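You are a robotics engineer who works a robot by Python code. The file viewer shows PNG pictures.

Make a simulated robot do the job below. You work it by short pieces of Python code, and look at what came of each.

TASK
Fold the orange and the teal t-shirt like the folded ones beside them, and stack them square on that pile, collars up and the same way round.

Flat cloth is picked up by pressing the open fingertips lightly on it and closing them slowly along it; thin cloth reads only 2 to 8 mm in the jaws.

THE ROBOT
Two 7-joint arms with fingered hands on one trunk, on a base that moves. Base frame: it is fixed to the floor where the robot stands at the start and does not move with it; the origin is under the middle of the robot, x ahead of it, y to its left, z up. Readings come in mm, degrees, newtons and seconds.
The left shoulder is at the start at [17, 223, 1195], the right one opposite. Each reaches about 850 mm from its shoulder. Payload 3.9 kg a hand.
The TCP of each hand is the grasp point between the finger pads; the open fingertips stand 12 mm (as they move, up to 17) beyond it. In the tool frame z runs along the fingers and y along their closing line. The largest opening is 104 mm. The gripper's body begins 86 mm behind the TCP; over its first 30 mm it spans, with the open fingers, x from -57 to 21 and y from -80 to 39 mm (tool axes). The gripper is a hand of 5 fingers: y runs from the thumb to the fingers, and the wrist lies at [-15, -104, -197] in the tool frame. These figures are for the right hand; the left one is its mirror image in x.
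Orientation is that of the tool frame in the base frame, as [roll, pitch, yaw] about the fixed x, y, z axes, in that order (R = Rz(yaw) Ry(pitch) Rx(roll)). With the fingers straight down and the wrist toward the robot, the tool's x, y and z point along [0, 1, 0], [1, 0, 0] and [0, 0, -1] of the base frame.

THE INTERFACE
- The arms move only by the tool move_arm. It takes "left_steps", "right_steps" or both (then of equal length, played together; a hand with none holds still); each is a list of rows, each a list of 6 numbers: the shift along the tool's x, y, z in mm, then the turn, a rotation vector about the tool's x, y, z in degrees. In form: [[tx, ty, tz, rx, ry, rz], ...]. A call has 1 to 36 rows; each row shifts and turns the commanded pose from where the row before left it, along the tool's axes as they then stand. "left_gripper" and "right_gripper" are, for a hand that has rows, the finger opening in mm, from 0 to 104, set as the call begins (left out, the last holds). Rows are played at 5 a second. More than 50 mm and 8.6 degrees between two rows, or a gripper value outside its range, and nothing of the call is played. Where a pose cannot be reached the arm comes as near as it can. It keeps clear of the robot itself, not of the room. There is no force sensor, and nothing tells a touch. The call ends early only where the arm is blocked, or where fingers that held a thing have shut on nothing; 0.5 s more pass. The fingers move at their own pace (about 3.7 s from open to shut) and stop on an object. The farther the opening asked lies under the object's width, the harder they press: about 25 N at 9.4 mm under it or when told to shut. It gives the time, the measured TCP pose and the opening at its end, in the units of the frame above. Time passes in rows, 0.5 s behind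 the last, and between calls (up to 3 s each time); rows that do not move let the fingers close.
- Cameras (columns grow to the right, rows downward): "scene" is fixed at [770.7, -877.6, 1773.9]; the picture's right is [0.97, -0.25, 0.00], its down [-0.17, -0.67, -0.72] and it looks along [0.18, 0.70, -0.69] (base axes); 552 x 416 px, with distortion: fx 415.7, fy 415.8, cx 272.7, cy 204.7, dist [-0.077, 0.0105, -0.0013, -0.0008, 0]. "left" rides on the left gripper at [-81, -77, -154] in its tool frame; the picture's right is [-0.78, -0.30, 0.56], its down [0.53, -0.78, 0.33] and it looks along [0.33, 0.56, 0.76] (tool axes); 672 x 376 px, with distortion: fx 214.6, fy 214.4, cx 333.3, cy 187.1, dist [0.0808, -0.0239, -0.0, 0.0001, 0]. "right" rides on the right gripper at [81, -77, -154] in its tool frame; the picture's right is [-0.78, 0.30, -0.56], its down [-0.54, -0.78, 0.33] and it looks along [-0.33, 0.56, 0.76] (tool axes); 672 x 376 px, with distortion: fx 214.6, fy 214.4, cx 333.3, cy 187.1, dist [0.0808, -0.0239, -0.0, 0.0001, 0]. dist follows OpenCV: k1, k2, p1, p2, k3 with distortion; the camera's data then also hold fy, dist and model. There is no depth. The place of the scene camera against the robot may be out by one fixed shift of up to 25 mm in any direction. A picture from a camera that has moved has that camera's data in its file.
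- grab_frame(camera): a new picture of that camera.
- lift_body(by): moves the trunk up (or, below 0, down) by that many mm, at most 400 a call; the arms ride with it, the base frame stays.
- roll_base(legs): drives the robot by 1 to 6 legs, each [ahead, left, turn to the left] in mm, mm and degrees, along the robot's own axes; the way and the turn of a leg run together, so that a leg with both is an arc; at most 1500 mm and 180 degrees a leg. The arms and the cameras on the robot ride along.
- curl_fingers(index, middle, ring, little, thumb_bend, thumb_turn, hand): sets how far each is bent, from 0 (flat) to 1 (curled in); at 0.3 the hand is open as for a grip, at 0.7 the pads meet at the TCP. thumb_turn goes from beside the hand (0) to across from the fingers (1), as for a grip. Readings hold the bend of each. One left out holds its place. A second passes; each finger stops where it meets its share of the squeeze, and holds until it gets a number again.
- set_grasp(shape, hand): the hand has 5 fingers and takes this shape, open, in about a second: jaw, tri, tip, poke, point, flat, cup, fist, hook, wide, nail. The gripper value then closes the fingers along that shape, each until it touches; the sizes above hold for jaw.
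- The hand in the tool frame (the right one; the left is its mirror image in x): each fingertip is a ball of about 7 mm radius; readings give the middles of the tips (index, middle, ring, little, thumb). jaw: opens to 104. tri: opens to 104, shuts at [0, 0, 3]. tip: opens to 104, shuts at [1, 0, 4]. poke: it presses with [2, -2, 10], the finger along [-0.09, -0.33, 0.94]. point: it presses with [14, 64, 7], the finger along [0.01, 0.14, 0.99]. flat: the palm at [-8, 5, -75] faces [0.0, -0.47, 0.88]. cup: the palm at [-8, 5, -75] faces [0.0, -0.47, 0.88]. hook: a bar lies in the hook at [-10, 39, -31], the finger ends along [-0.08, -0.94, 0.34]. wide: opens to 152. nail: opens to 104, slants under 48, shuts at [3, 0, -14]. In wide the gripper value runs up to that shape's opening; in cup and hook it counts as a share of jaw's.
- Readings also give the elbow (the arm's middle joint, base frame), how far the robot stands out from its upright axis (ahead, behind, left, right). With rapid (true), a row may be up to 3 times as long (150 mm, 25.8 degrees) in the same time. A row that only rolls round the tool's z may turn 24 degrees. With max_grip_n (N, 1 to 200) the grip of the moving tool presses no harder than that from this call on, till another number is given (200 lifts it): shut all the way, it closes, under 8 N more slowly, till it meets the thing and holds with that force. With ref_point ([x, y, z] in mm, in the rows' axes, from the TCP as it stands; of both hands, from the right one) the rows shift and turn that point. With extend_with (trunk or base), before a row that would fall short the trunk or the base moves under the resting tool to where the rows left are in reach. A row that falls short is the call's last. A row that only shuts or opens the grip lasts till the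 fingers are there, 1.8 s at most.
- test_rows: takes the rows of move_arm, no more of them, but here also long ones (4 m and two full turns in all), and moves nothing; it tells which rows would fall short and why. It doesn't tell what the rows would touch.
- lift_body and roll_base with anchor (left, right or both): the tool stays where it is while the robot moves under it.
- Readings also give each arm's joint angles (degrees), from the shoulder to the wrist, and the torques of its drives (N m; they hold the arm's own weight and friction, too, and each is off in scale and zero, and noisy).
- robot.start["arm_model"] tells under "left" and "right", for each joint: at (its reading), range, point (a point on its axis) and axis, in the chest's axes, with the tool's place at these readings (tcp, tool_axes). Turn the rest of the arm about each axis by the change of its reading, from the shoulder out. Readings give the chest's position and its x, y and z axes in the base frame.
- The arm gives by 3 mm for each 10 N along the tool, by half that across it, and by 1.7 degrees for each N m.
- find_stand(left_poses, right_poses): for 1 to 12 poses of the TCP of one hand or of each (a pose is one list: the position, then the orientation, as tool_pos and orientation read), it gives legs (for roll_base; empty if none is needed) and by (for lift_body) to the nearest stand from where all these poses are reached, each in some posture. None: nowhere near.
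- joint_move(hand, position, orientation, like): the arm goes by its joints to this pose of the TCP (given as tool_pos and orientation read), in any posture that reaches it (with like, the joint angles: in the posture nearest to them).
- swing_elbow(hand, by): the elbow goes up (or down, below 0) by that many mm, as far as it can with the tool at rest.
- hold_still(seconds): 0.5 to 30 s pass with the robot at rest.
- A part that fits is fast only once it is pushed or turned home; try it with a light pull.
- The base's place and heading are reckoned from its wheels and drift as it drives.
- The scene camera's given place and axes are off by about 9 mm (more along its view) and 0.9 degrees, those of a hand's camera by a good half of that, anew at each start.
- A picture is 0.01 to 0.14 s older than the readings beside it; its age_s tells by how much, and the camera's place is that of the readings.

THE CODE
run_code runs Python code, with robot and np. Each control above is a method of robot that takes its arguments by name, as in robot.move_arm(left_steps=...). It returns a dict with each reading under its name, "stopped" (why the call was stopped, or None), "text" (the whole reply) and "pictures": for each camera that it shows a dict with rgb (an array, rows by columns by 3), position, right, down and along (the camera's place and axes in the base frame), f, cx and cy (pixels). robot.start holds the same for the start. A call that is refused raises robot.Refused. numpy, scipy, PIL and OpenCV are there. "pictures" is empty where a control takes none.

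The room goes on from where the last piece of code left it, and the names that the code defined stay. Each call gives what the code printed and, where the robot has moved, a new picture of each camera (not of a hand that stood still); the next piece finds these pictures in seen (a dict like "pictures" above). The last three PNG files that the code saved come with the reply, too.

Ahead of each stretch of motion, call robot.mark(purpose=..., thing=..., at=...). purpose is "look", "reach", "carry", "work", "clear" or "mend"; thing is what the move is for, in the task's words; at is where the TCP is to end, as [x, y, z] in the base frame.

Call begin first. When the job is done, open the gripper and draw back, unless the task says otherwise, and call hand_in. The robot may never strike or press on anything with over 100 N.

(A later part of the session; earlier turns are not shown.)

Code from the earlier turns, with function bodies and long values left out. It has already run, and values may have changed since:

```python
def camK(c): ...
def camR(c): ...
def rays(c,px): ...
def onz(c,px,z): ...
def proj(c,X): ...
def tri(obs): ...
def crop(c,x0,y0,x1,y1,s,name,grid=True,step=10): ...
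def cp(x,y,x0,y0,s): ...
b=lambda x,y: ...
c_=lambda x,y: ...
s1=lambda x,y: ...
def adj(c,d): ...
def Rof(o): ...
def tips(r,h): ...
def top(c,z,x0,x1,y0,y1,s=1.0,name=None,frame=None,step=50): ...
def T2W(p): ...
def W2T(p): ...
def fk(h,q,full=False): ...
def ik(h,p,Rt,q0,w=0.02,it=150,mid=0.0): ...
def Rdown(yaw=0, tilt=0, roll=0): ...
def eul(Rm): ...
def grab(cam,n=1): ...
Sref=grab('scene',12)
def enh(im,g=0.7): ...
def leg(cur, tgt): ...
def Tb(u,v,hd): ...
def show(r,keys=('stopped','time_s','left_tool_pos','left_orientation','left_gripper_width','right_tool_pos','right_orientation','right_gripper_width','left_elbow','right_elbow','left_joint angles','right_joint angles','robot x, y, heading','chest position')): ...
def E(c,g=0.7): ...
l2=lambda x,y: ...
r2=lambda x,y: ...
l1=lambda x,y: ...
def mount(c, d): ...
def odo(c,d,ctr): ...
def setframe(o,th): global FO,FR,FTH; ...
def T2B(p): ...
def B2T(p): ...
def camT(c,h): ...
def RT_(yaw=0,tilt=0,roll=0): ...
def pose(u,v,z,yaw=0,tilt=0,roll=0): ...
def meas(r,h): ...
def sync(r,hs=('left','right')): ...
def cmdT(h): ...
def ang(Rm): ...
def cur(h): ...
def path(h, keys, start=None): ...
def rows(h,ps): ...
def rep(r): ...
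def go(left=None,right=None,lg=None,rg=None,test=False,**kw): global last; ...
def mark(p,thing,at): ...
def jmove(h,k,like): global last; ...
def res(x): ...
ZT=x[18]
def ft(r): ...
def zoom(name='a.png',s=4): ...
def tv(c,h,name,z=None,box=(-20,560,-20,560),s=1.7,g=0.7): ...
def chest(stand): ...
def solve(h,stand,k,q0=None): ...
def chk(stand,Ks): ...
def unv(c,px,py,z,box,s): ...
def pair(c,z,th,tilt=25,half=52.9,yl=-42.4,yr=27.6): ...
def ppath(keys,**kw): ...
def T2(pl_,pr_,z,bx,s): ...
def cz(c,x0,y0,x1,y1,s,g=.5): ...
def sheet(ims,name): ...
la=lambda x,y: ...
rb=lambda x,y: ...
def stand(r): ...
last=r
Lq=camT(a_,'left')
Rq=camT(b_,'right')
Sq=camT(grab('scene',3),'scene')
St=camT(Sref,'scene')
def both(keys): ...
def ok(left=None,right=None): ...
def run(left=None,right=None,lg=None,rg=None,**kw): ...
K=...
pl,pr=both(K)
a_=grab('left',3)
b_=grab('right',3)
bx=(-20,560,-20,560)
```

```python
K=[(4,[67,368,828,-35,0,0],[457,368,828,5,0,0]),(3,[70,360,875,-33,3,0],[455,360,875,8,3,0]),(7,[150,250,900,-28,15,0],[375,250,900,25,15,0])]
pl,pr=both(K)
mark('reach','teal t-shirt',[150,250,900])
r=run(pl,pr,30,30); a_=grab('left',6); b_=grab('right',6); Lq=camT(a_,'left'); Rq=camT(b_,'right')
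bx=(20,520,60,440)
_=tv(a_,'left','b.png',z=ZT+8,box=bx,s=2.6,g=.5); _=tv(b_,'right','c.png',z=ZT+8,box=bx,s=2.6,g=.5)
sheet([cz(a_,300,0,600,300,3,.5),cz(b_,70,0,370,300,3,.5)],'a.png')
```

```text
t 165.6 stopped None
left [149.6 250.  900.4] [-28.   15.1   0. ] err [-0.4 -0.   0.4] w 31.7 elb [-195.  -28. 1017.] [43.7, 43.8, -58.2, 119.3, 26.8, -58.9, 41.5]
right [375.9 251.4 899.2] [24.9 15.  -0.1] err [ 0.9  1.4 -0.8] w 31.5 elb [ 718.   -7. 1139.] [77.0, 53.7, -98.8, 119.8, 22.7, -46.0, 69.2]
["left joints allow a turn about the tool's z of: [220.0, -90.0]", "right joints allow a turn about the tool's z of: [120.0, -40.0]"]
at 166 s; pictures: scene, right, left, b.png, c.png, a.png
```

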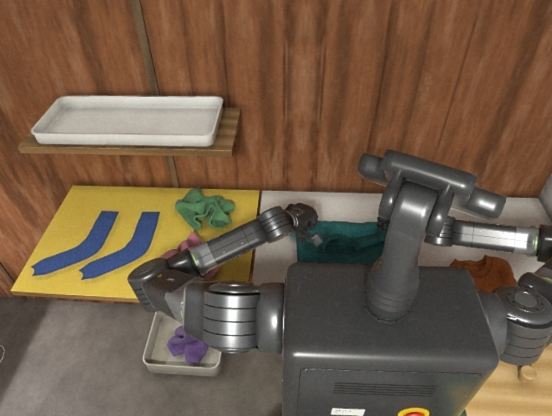

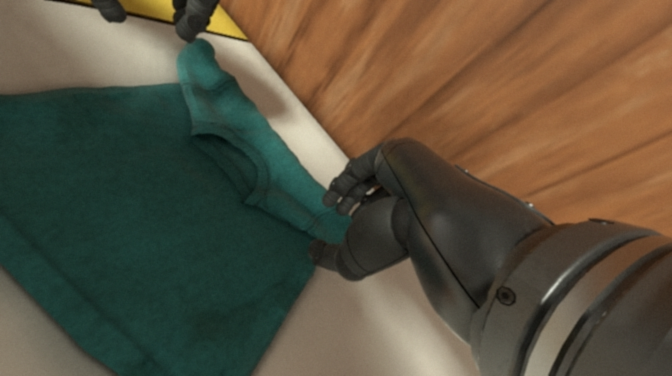

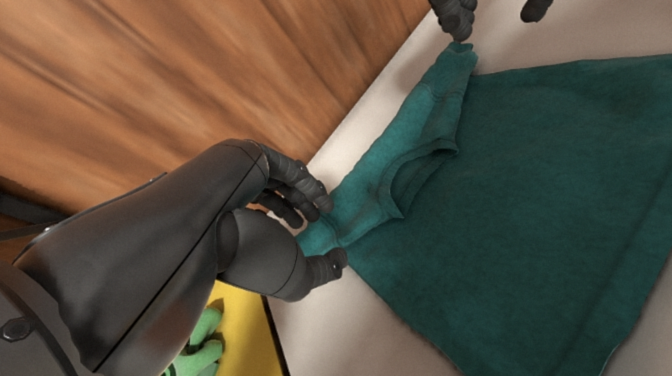

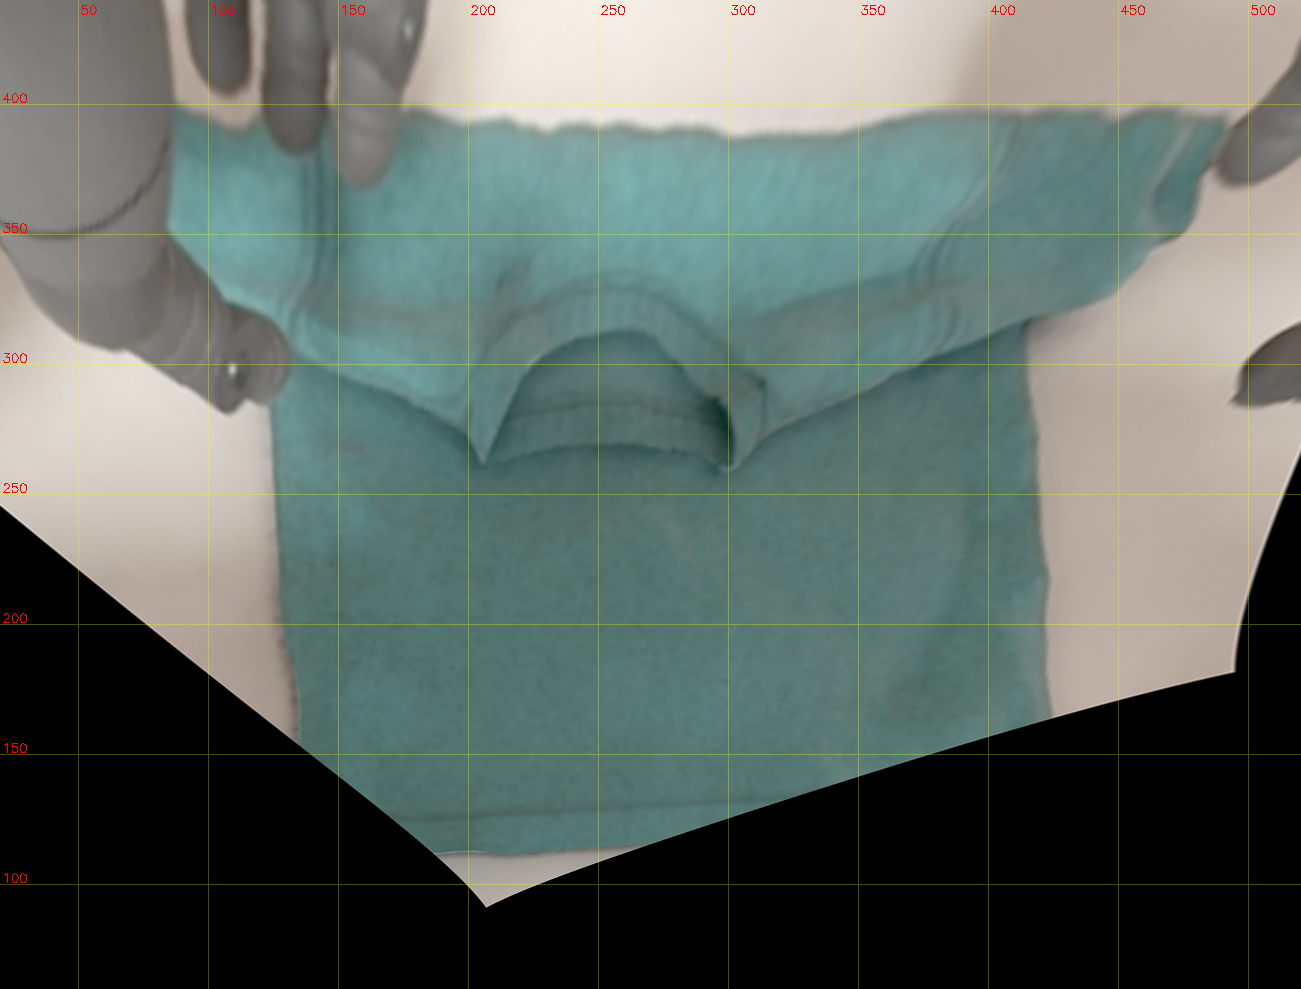

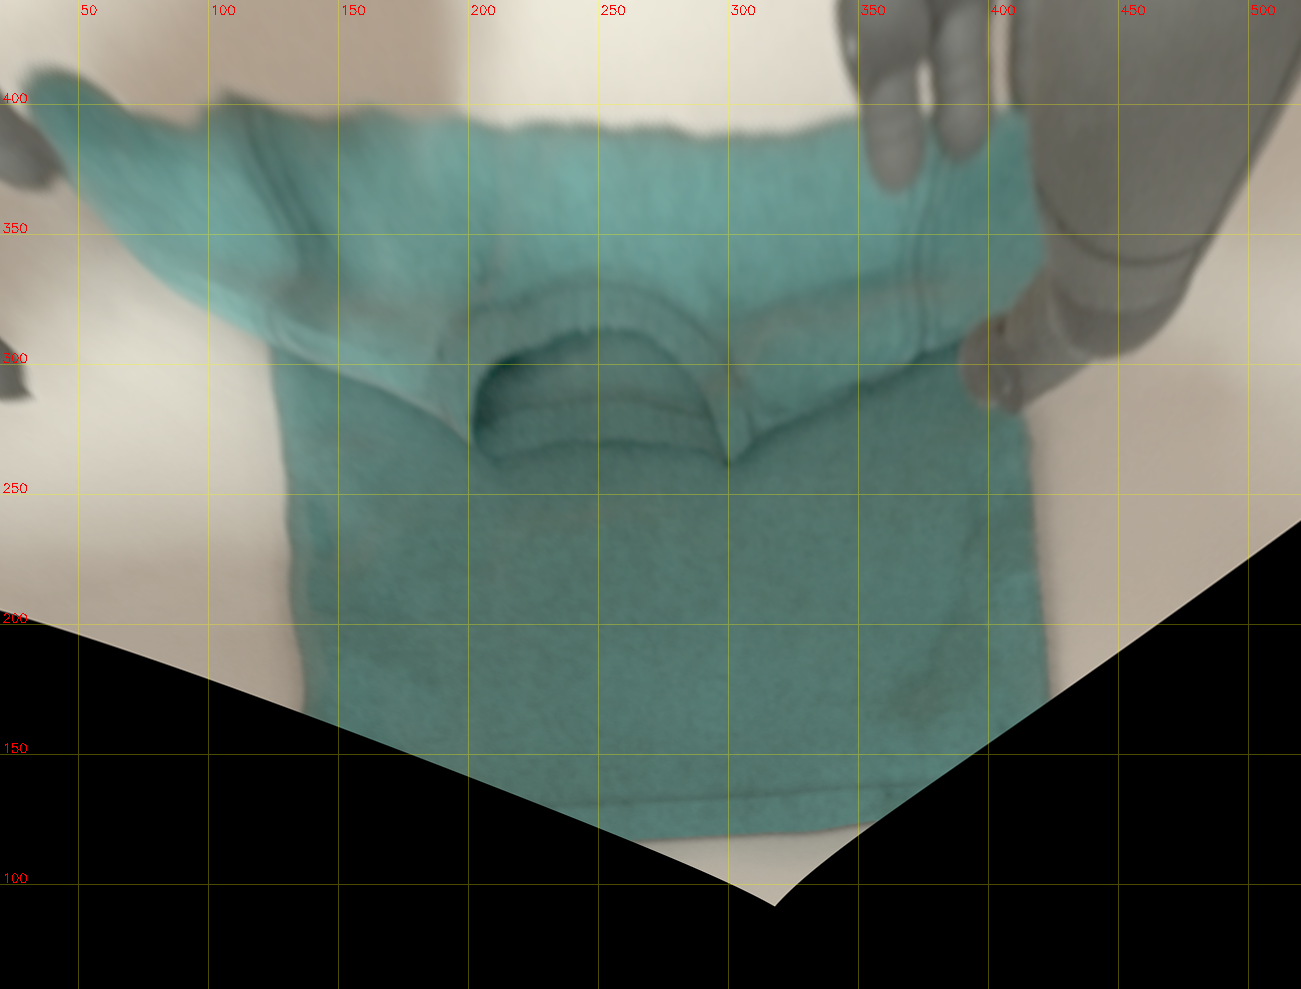

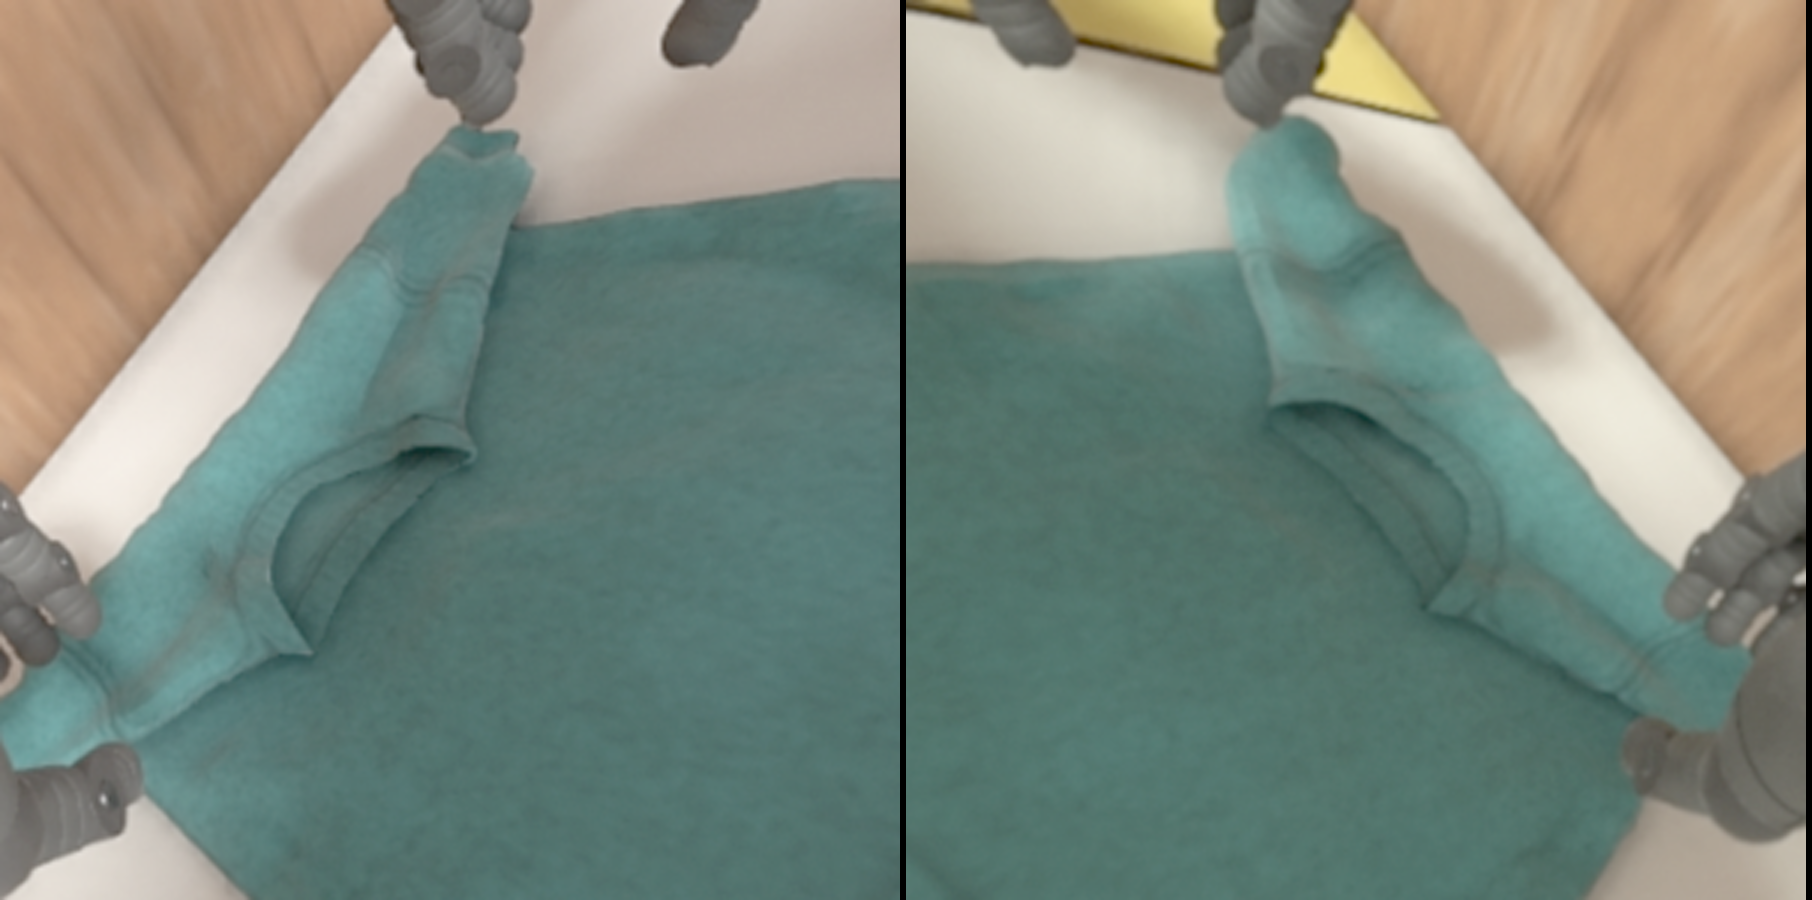

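```python
K=[(5,[172,301,835,-24,2,0],[336,301,835,24,2,0]),(3,[173,302.5,814.2,-24,0,0],[335,302,814.2,24,0,0])]
pl,pr=both(K)
mark('reach','teal t-shirt',[173,302,815])
r=run(pl,pr); ft(r); _=zoom()
```

```text
t 167.7 stopped None
left [172.2 301.8 814.8] [-23.8  -0.2  -0.2] err [-0.8 -0.7  0.6] w 31.6 elb [-122.   23. 1005.] [49.8, 28.7, -64.0, 92.6, 34.3, -62.5, 35.2]
right [335.8 303.2 814.9] [24.   0.2 -0.2] err [0.8 1.2 0.7] w 31.3 elb [ 632.   65. 1125.] [78.2, 33.7, -104.4, 93.0, 43.4, -43.7, 58.1]
["left joints allow a turn about the tool's z of: [110.0, -140.0]", "right joints allow a turn about the tool's z of: [150.0, -20.0]"]
left [[-5.7, 22.7, 3.4], [10.4, 21.0, 2.2], [27.1, 23.0, 0.0], [42.6, 24.1, -12.4], [0.1, -22.7, 3.3]] [0.59, 0.59, 0.59, 0.59, 0.58, 1.0] [13.17, 0.48, 6.22, 3.87, -0.22, 0.5, -0.02]
right [[5.9, 22.1, 4.1], [-11.4, 21.7, 3.7], [-28.2, 22.4, 1.0], [-43.0, 24.5, -12.2], [-0.7, -23.9, 2.4]] [0.59, 0.59, 0.58, 0.58, 0.58, 1.0] [13.18, 0.44, 4.94, 1.05, -0.2, 0.28, 0.0]
at 168 s; pictures: scene, right, left, a.png
```

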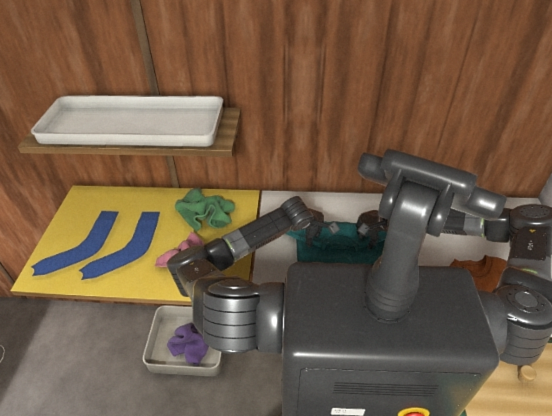

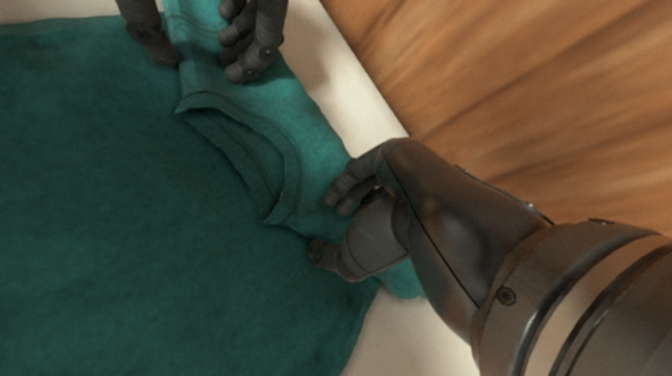

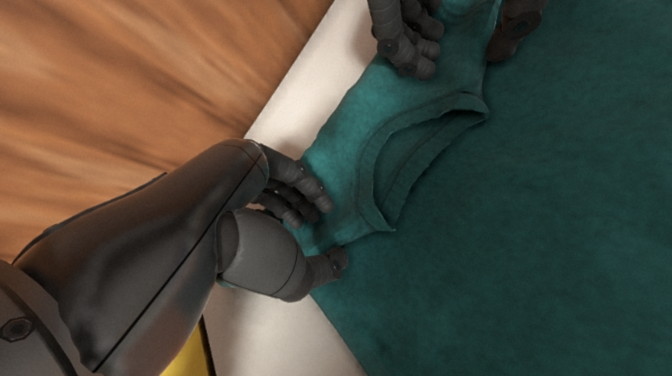

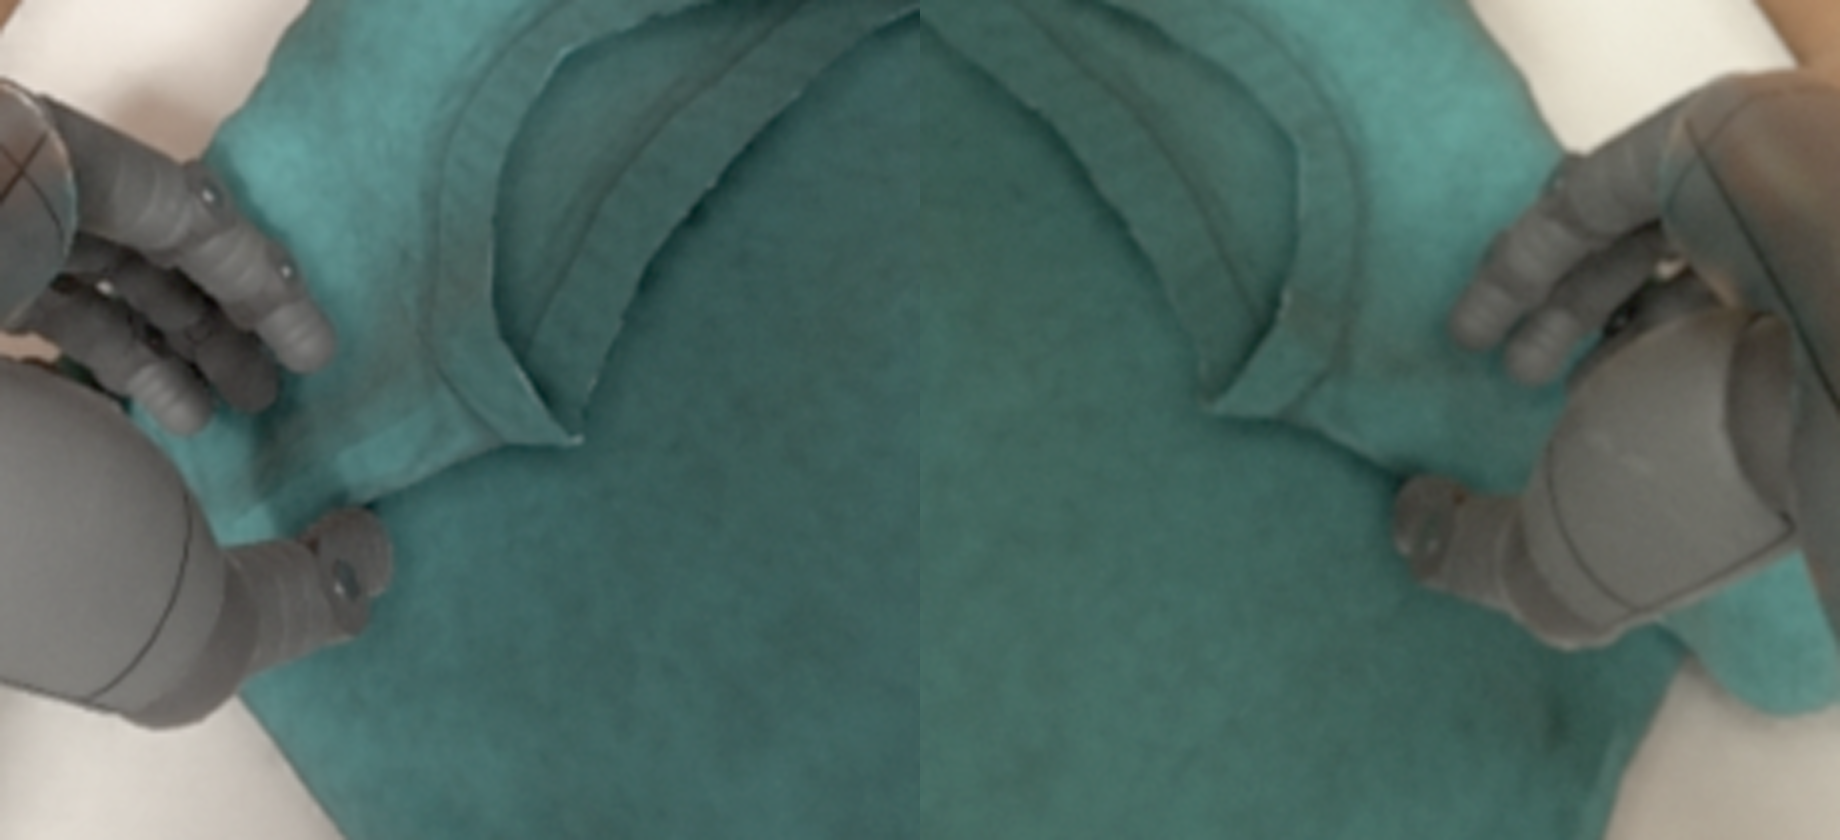

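```python
print(cur('left'),cur('right'))
l,r=zoom()
```

```text
[173.  302.5 814.2 -24.   -0.    0. ] [335.  302.  814.2  24.   -0.    0. ]
at 168 s; pictures: a.png
```

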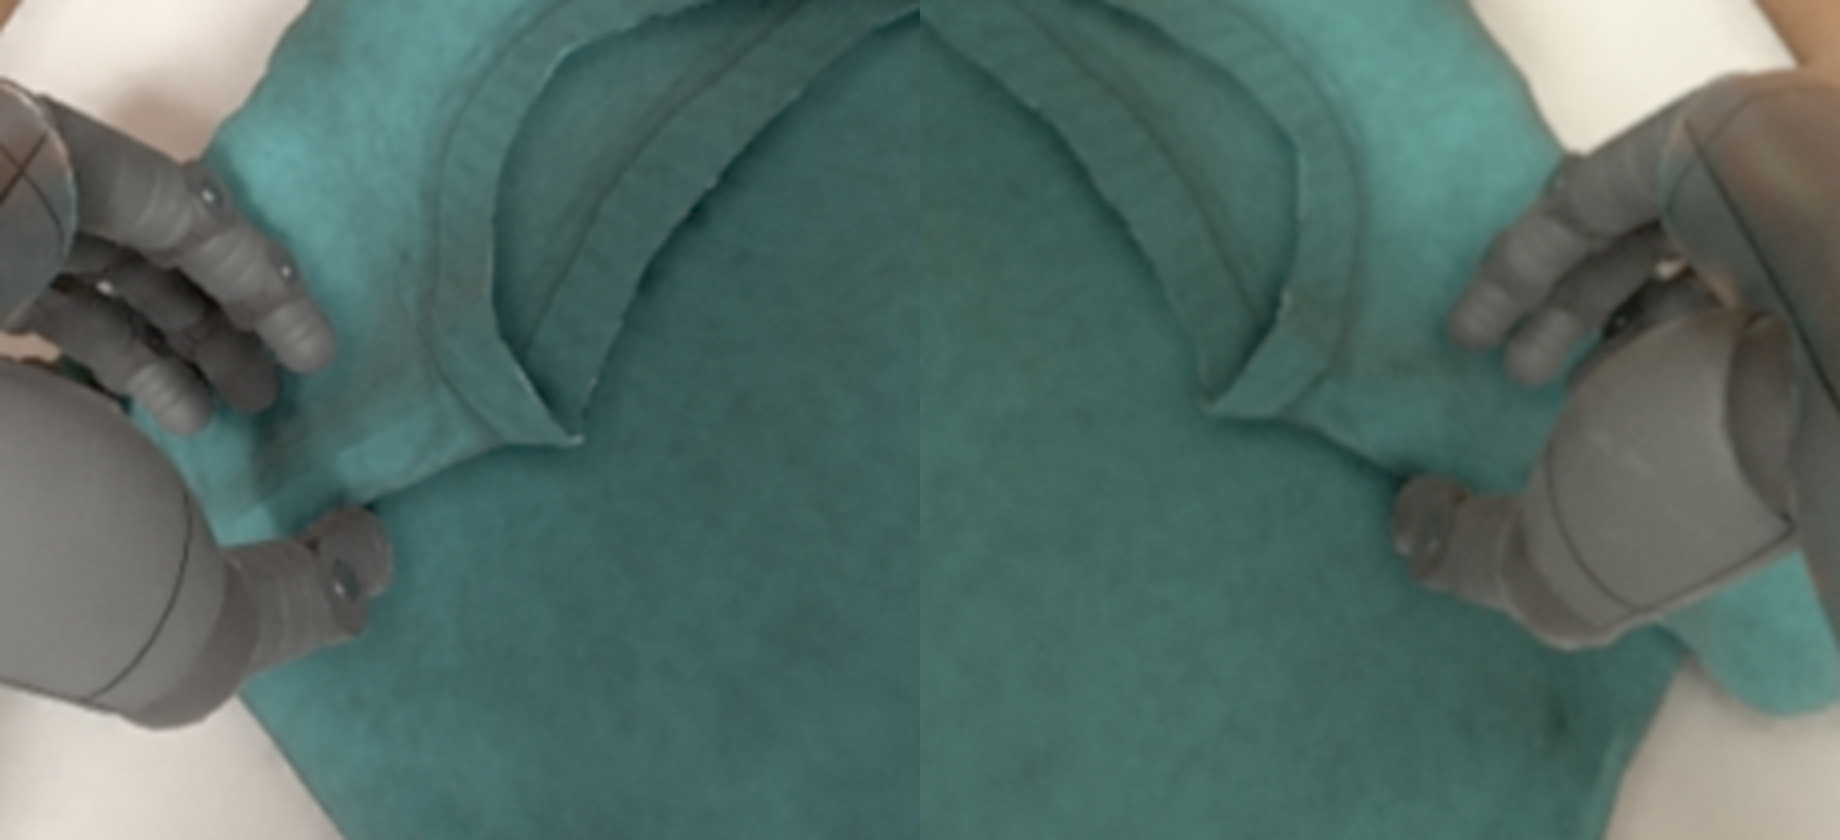

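```python
mark('work','teal t-shirt',[178,313,814])
pl,pr=both([(7,[177.9,313.5,814.2,-24,0,0],[330.1,313,814.2,24,0,0]),(2,[177.9,313.5,814.2,-24,0,0],[330.1,313,814.2,24,0,0])])
r=run(pl,pr,0,0); 
mark('work','teal t-shirt',[178,330,850])
pl,pr=both([(4,[178,328,850,-24,0,0],[330,328,850,24,0,0])])
r=run(pl,pr,0,0)
l,r_=zoom()
```

```text
t 169.8 stopped None
left [177.9 312.4 815.2] [-23.8  -0.1  -0.2] err [ 0.  -1.1  1. ] w 0.0 elb [-112.   30. 1006.] [50.8, 27.0, -64.0, 89.6, 34.9, -61.9, 34.1]
right [330.6 314.1 815.4] [24.   0.2 -0.2] err [0.5 1.1 1.2] w 0.0 elb [ 624.   71. 1125.] [78.4, 31.9, -104.2, 90.0, 45.3, -43.0, 56.4]
["left joints allow a turn about the tool's z of: [100.0, -130.0]", "right joints allow a turn about the tool's z of: [140.0, -20.0]"]
t 171.3 stopped None
left [177.1 327.3 849.6] [-23.8  -0.2  -0.2] err [-0.9 -0.7 -0.4] w 0.0 elb [-110.   42. 1021.] [54.4, 26.5, -62.3, 89.5, 38.3, -65.3, 32.3]
right [331.2 329.1 848.9] [24.  -0.  -0.2] err [ 1.2  1.1 -1.1] w 0.0 elb [ 623.   75. 1143.] [82.0, 32.0, -103.0, 89.7, 51.6, -44.8, 51.9]
["left joints allow a turn about the tool's z of: [100.0, -130.0]", "right joints allow a turn about the tool's z of: [140.0, -20.0]"]
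at 171 s; pictures: scene, right, left, a.png
```

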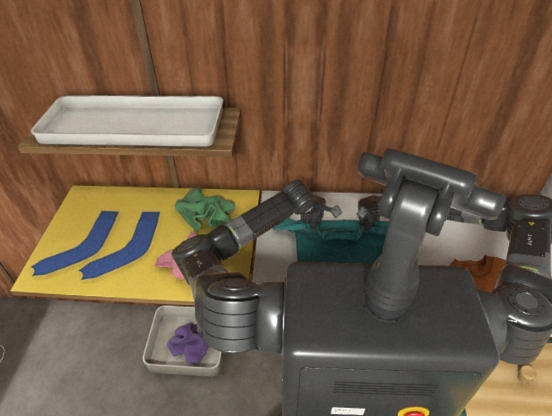

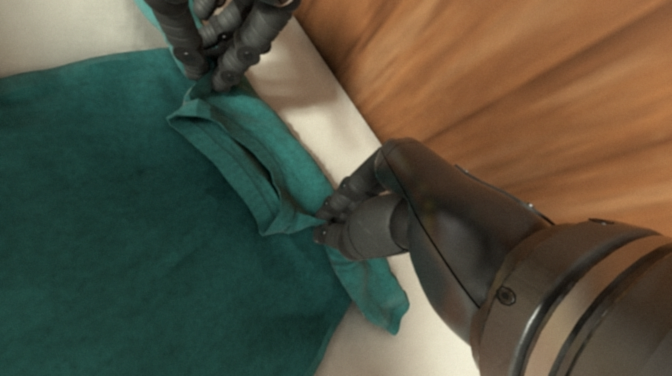

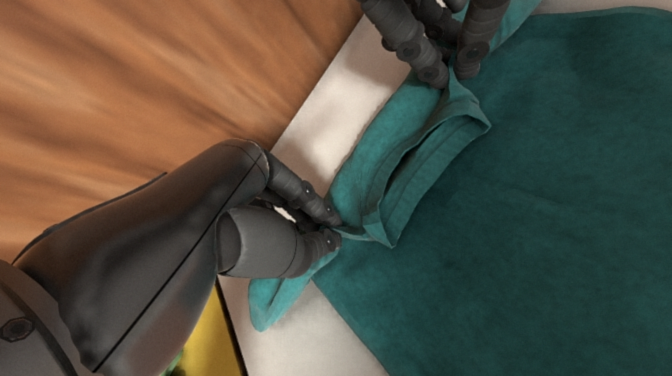

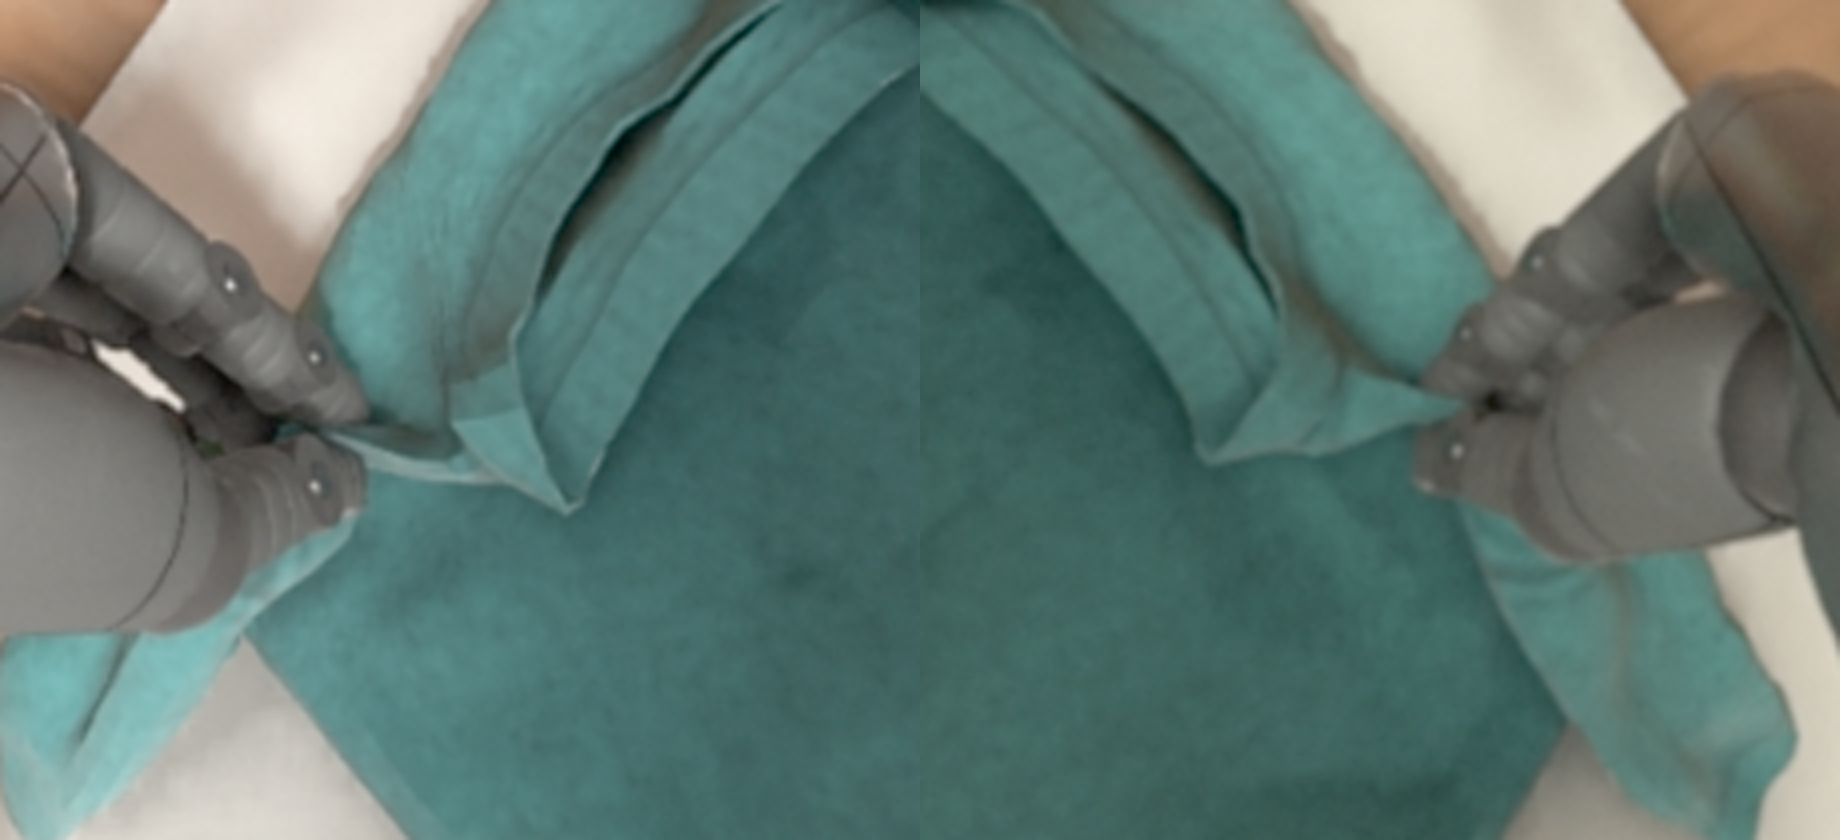

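```python
mark('work','teal t-shirt',[175,446,826])
pl,pr=both([(3,[177,372,872,-24,0,0],[331,372,872,24,0,0]),(3,[175,415,862,-24,-2,0],[330,415,862,24,-2,0]),(3,[174,442,836,-24,-4,0],[329,443,836,24,-4,0])])
r=run(pl,pr,0,0)
l,r_=zoom()
```

```text
t 173.8 stopped None
left [173.3 441.2 835.4] [-23.9  -4.1   0.2] err [-0.7 -0.8 -0.6] w 0.0 elb [ -15.   94. 1060.] [65.5, 9.4, -60.0, 45.9, 50.0, -55.9, 7.8]
right [329.6 444.1 834.2] [24.1 -4.1 -0.3] err [ 0.6  1.1 -1.8] w 0.0 elb [ 518.  108. 1122.] [79.1, 12.4, -97.3, 44.2, 81.4, -41.9, 12.0]
["left joints allow a turn about the tool's z of: [20.0, -60.0]", "right joints allow a turn about the tool's z of: [60.0, -20.0]"]
at 174 s; pictures: scene, right, left, a.png
```

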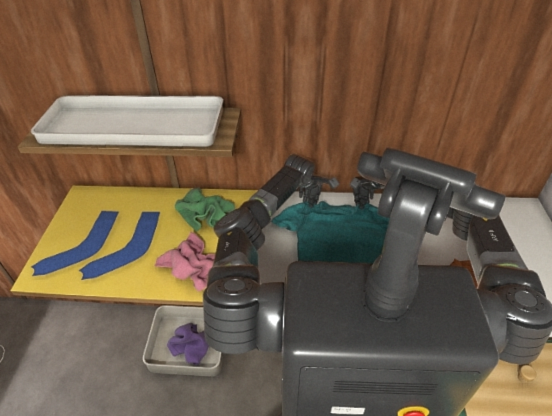

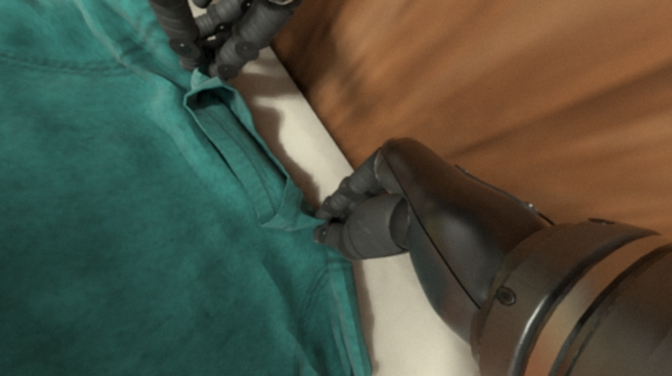

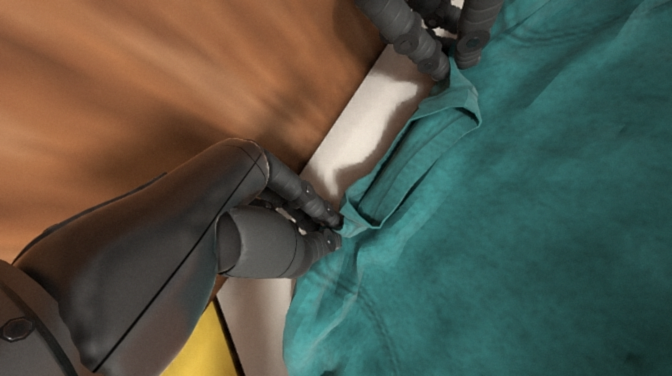

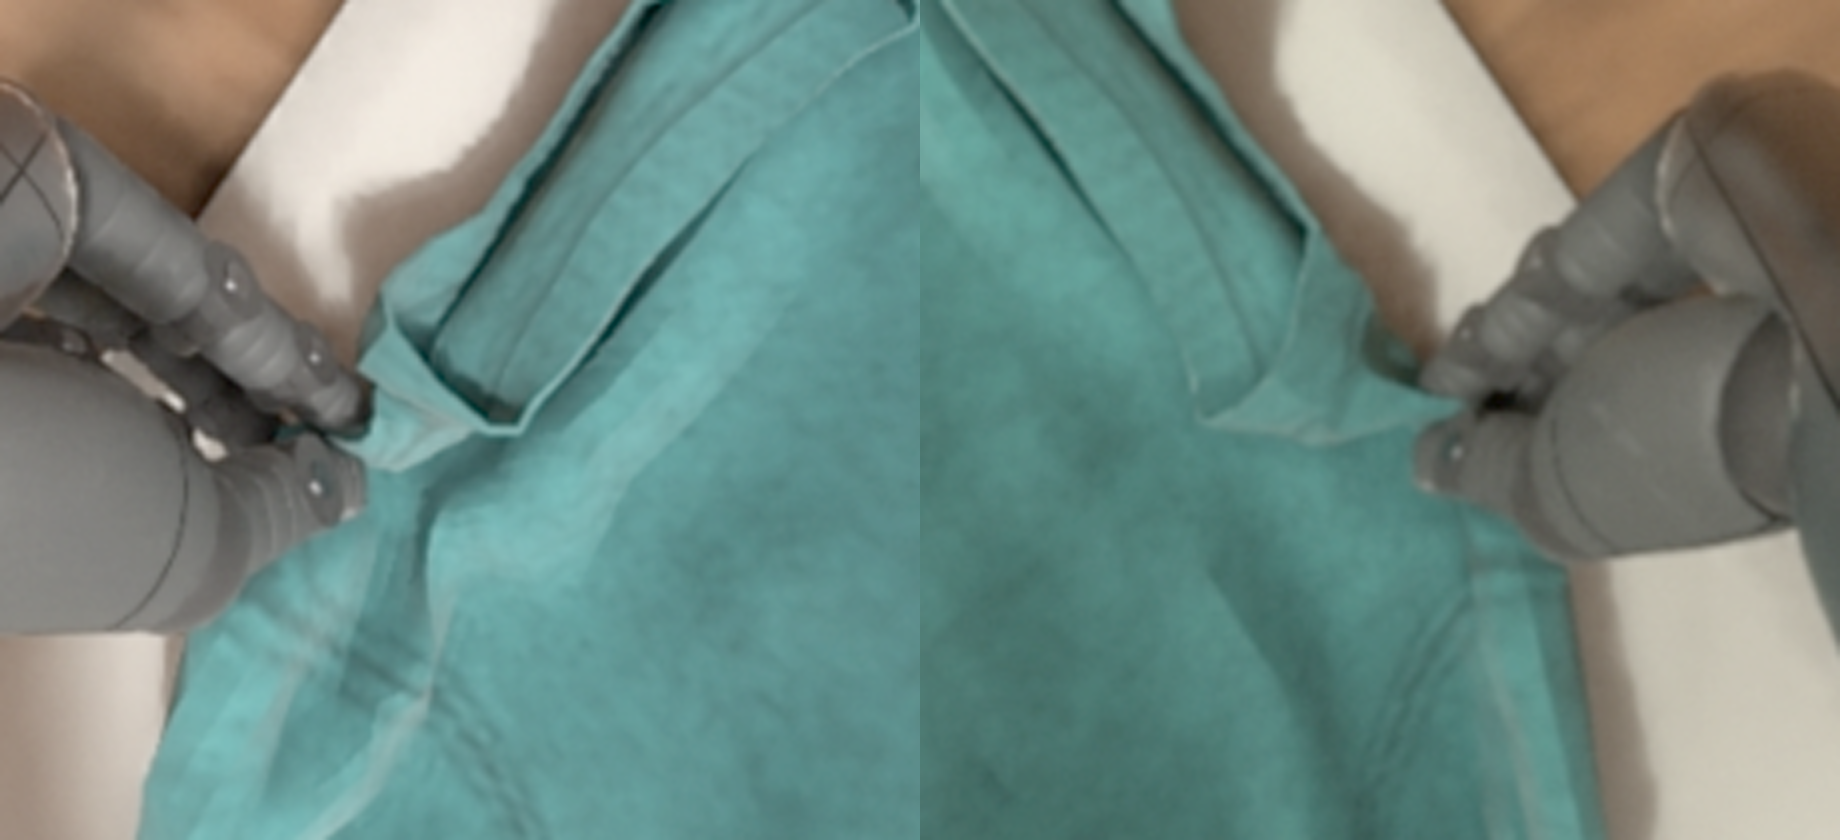

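```python
l=grab('left',2); r_=grab('right',2)
from PIL import Image
tv(l,'left','a.png',z=808,box=(-20,560,60,560),s=1.6); tv(r_,'right','b.png',z=808,box=(-20,560,60,560),s=1.6)
for v,t in [(480,10),(490,10),(490,5)]:
    pl,pr=both([(2,[174,456,820,-24,-2,0],[329,457,820,24,-2,0]),(6,[174,v,820,-24,t,0],[329,v,820,24,t,0])])
    print(go(pl,pr,test=True))
```

```text
left 8 max step [13.   2.6]
right 8 max step [13.   2.6]
every row is in reach
None
left 8 max step [12.8  2.6]
right 8 max step [12.8  2.6]
every row is in reach
None
left 8 max step [12.8  1.3]
right 8 max step [12.8  1.3]
every row is in reach
None
at 174 s; pictures: scene, a.png, b.png
```

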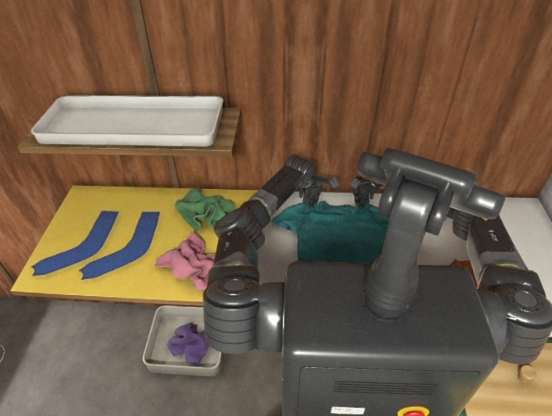

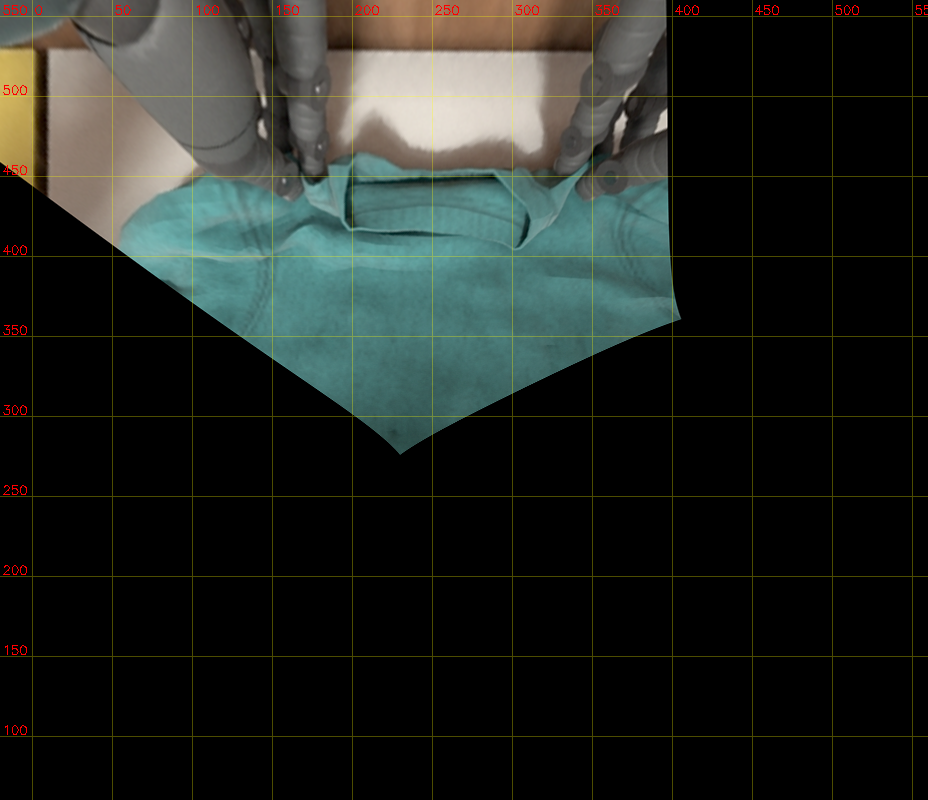

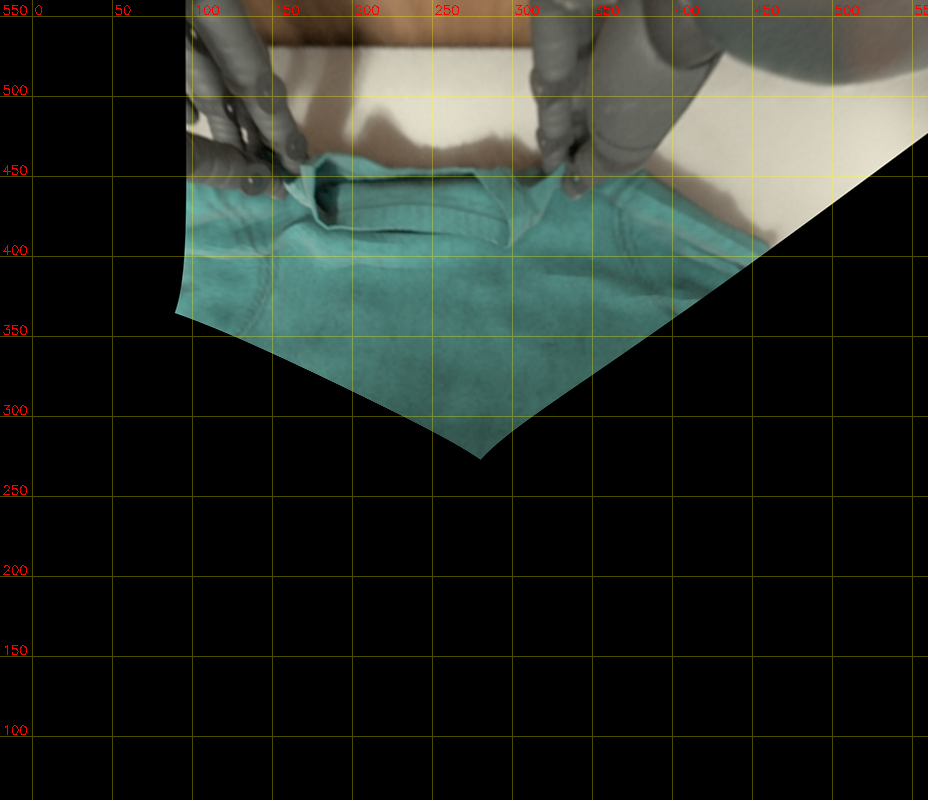

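```python
mark('work','teal t-shirt',[173,460,820])
pl,pr=both([(3,[173,460,820,-24,-1,0],[331,461,820,24,-1,0])])
r=run(pl,pr,0,0)
l=grab('left',2); r_=grab('right',2)
tv(l,'left','b.png',z=808,box=(-20,560,260,560),s=2.4); tv(r_,'right','c.png',z=808,box=(-20,560,260,560),s=2.4)
l,r_=zoom()
```

```text
t 175.1 stopped None
left [171.7 459.7 819.4] [-24.   -1.1   0.2] err [-1.3 -0.3 -0.6] w 0.0 elb [   0.   94. 1059.] [65.3, 6.6, -58.8, 37.8, 51.0, -49.0, 2.7]
right [331.6 463.  818.6] [24.1 -1.3  0. ] err [ 0.6  2.  -1.4] w 0.0 elb [ 498.  107. 1106.] [76.0, 8.8, -94.2, 34.7, 84.1, -38.0, 3.8]
["left joints allow a turn about the tool's z of: [10.0, -50.0]", "right joints allow a turn about the tool's z of: [50.0, 0.0]"]
at 175 s; pictures: scene, right, left, b.png, c.png, a.png
```

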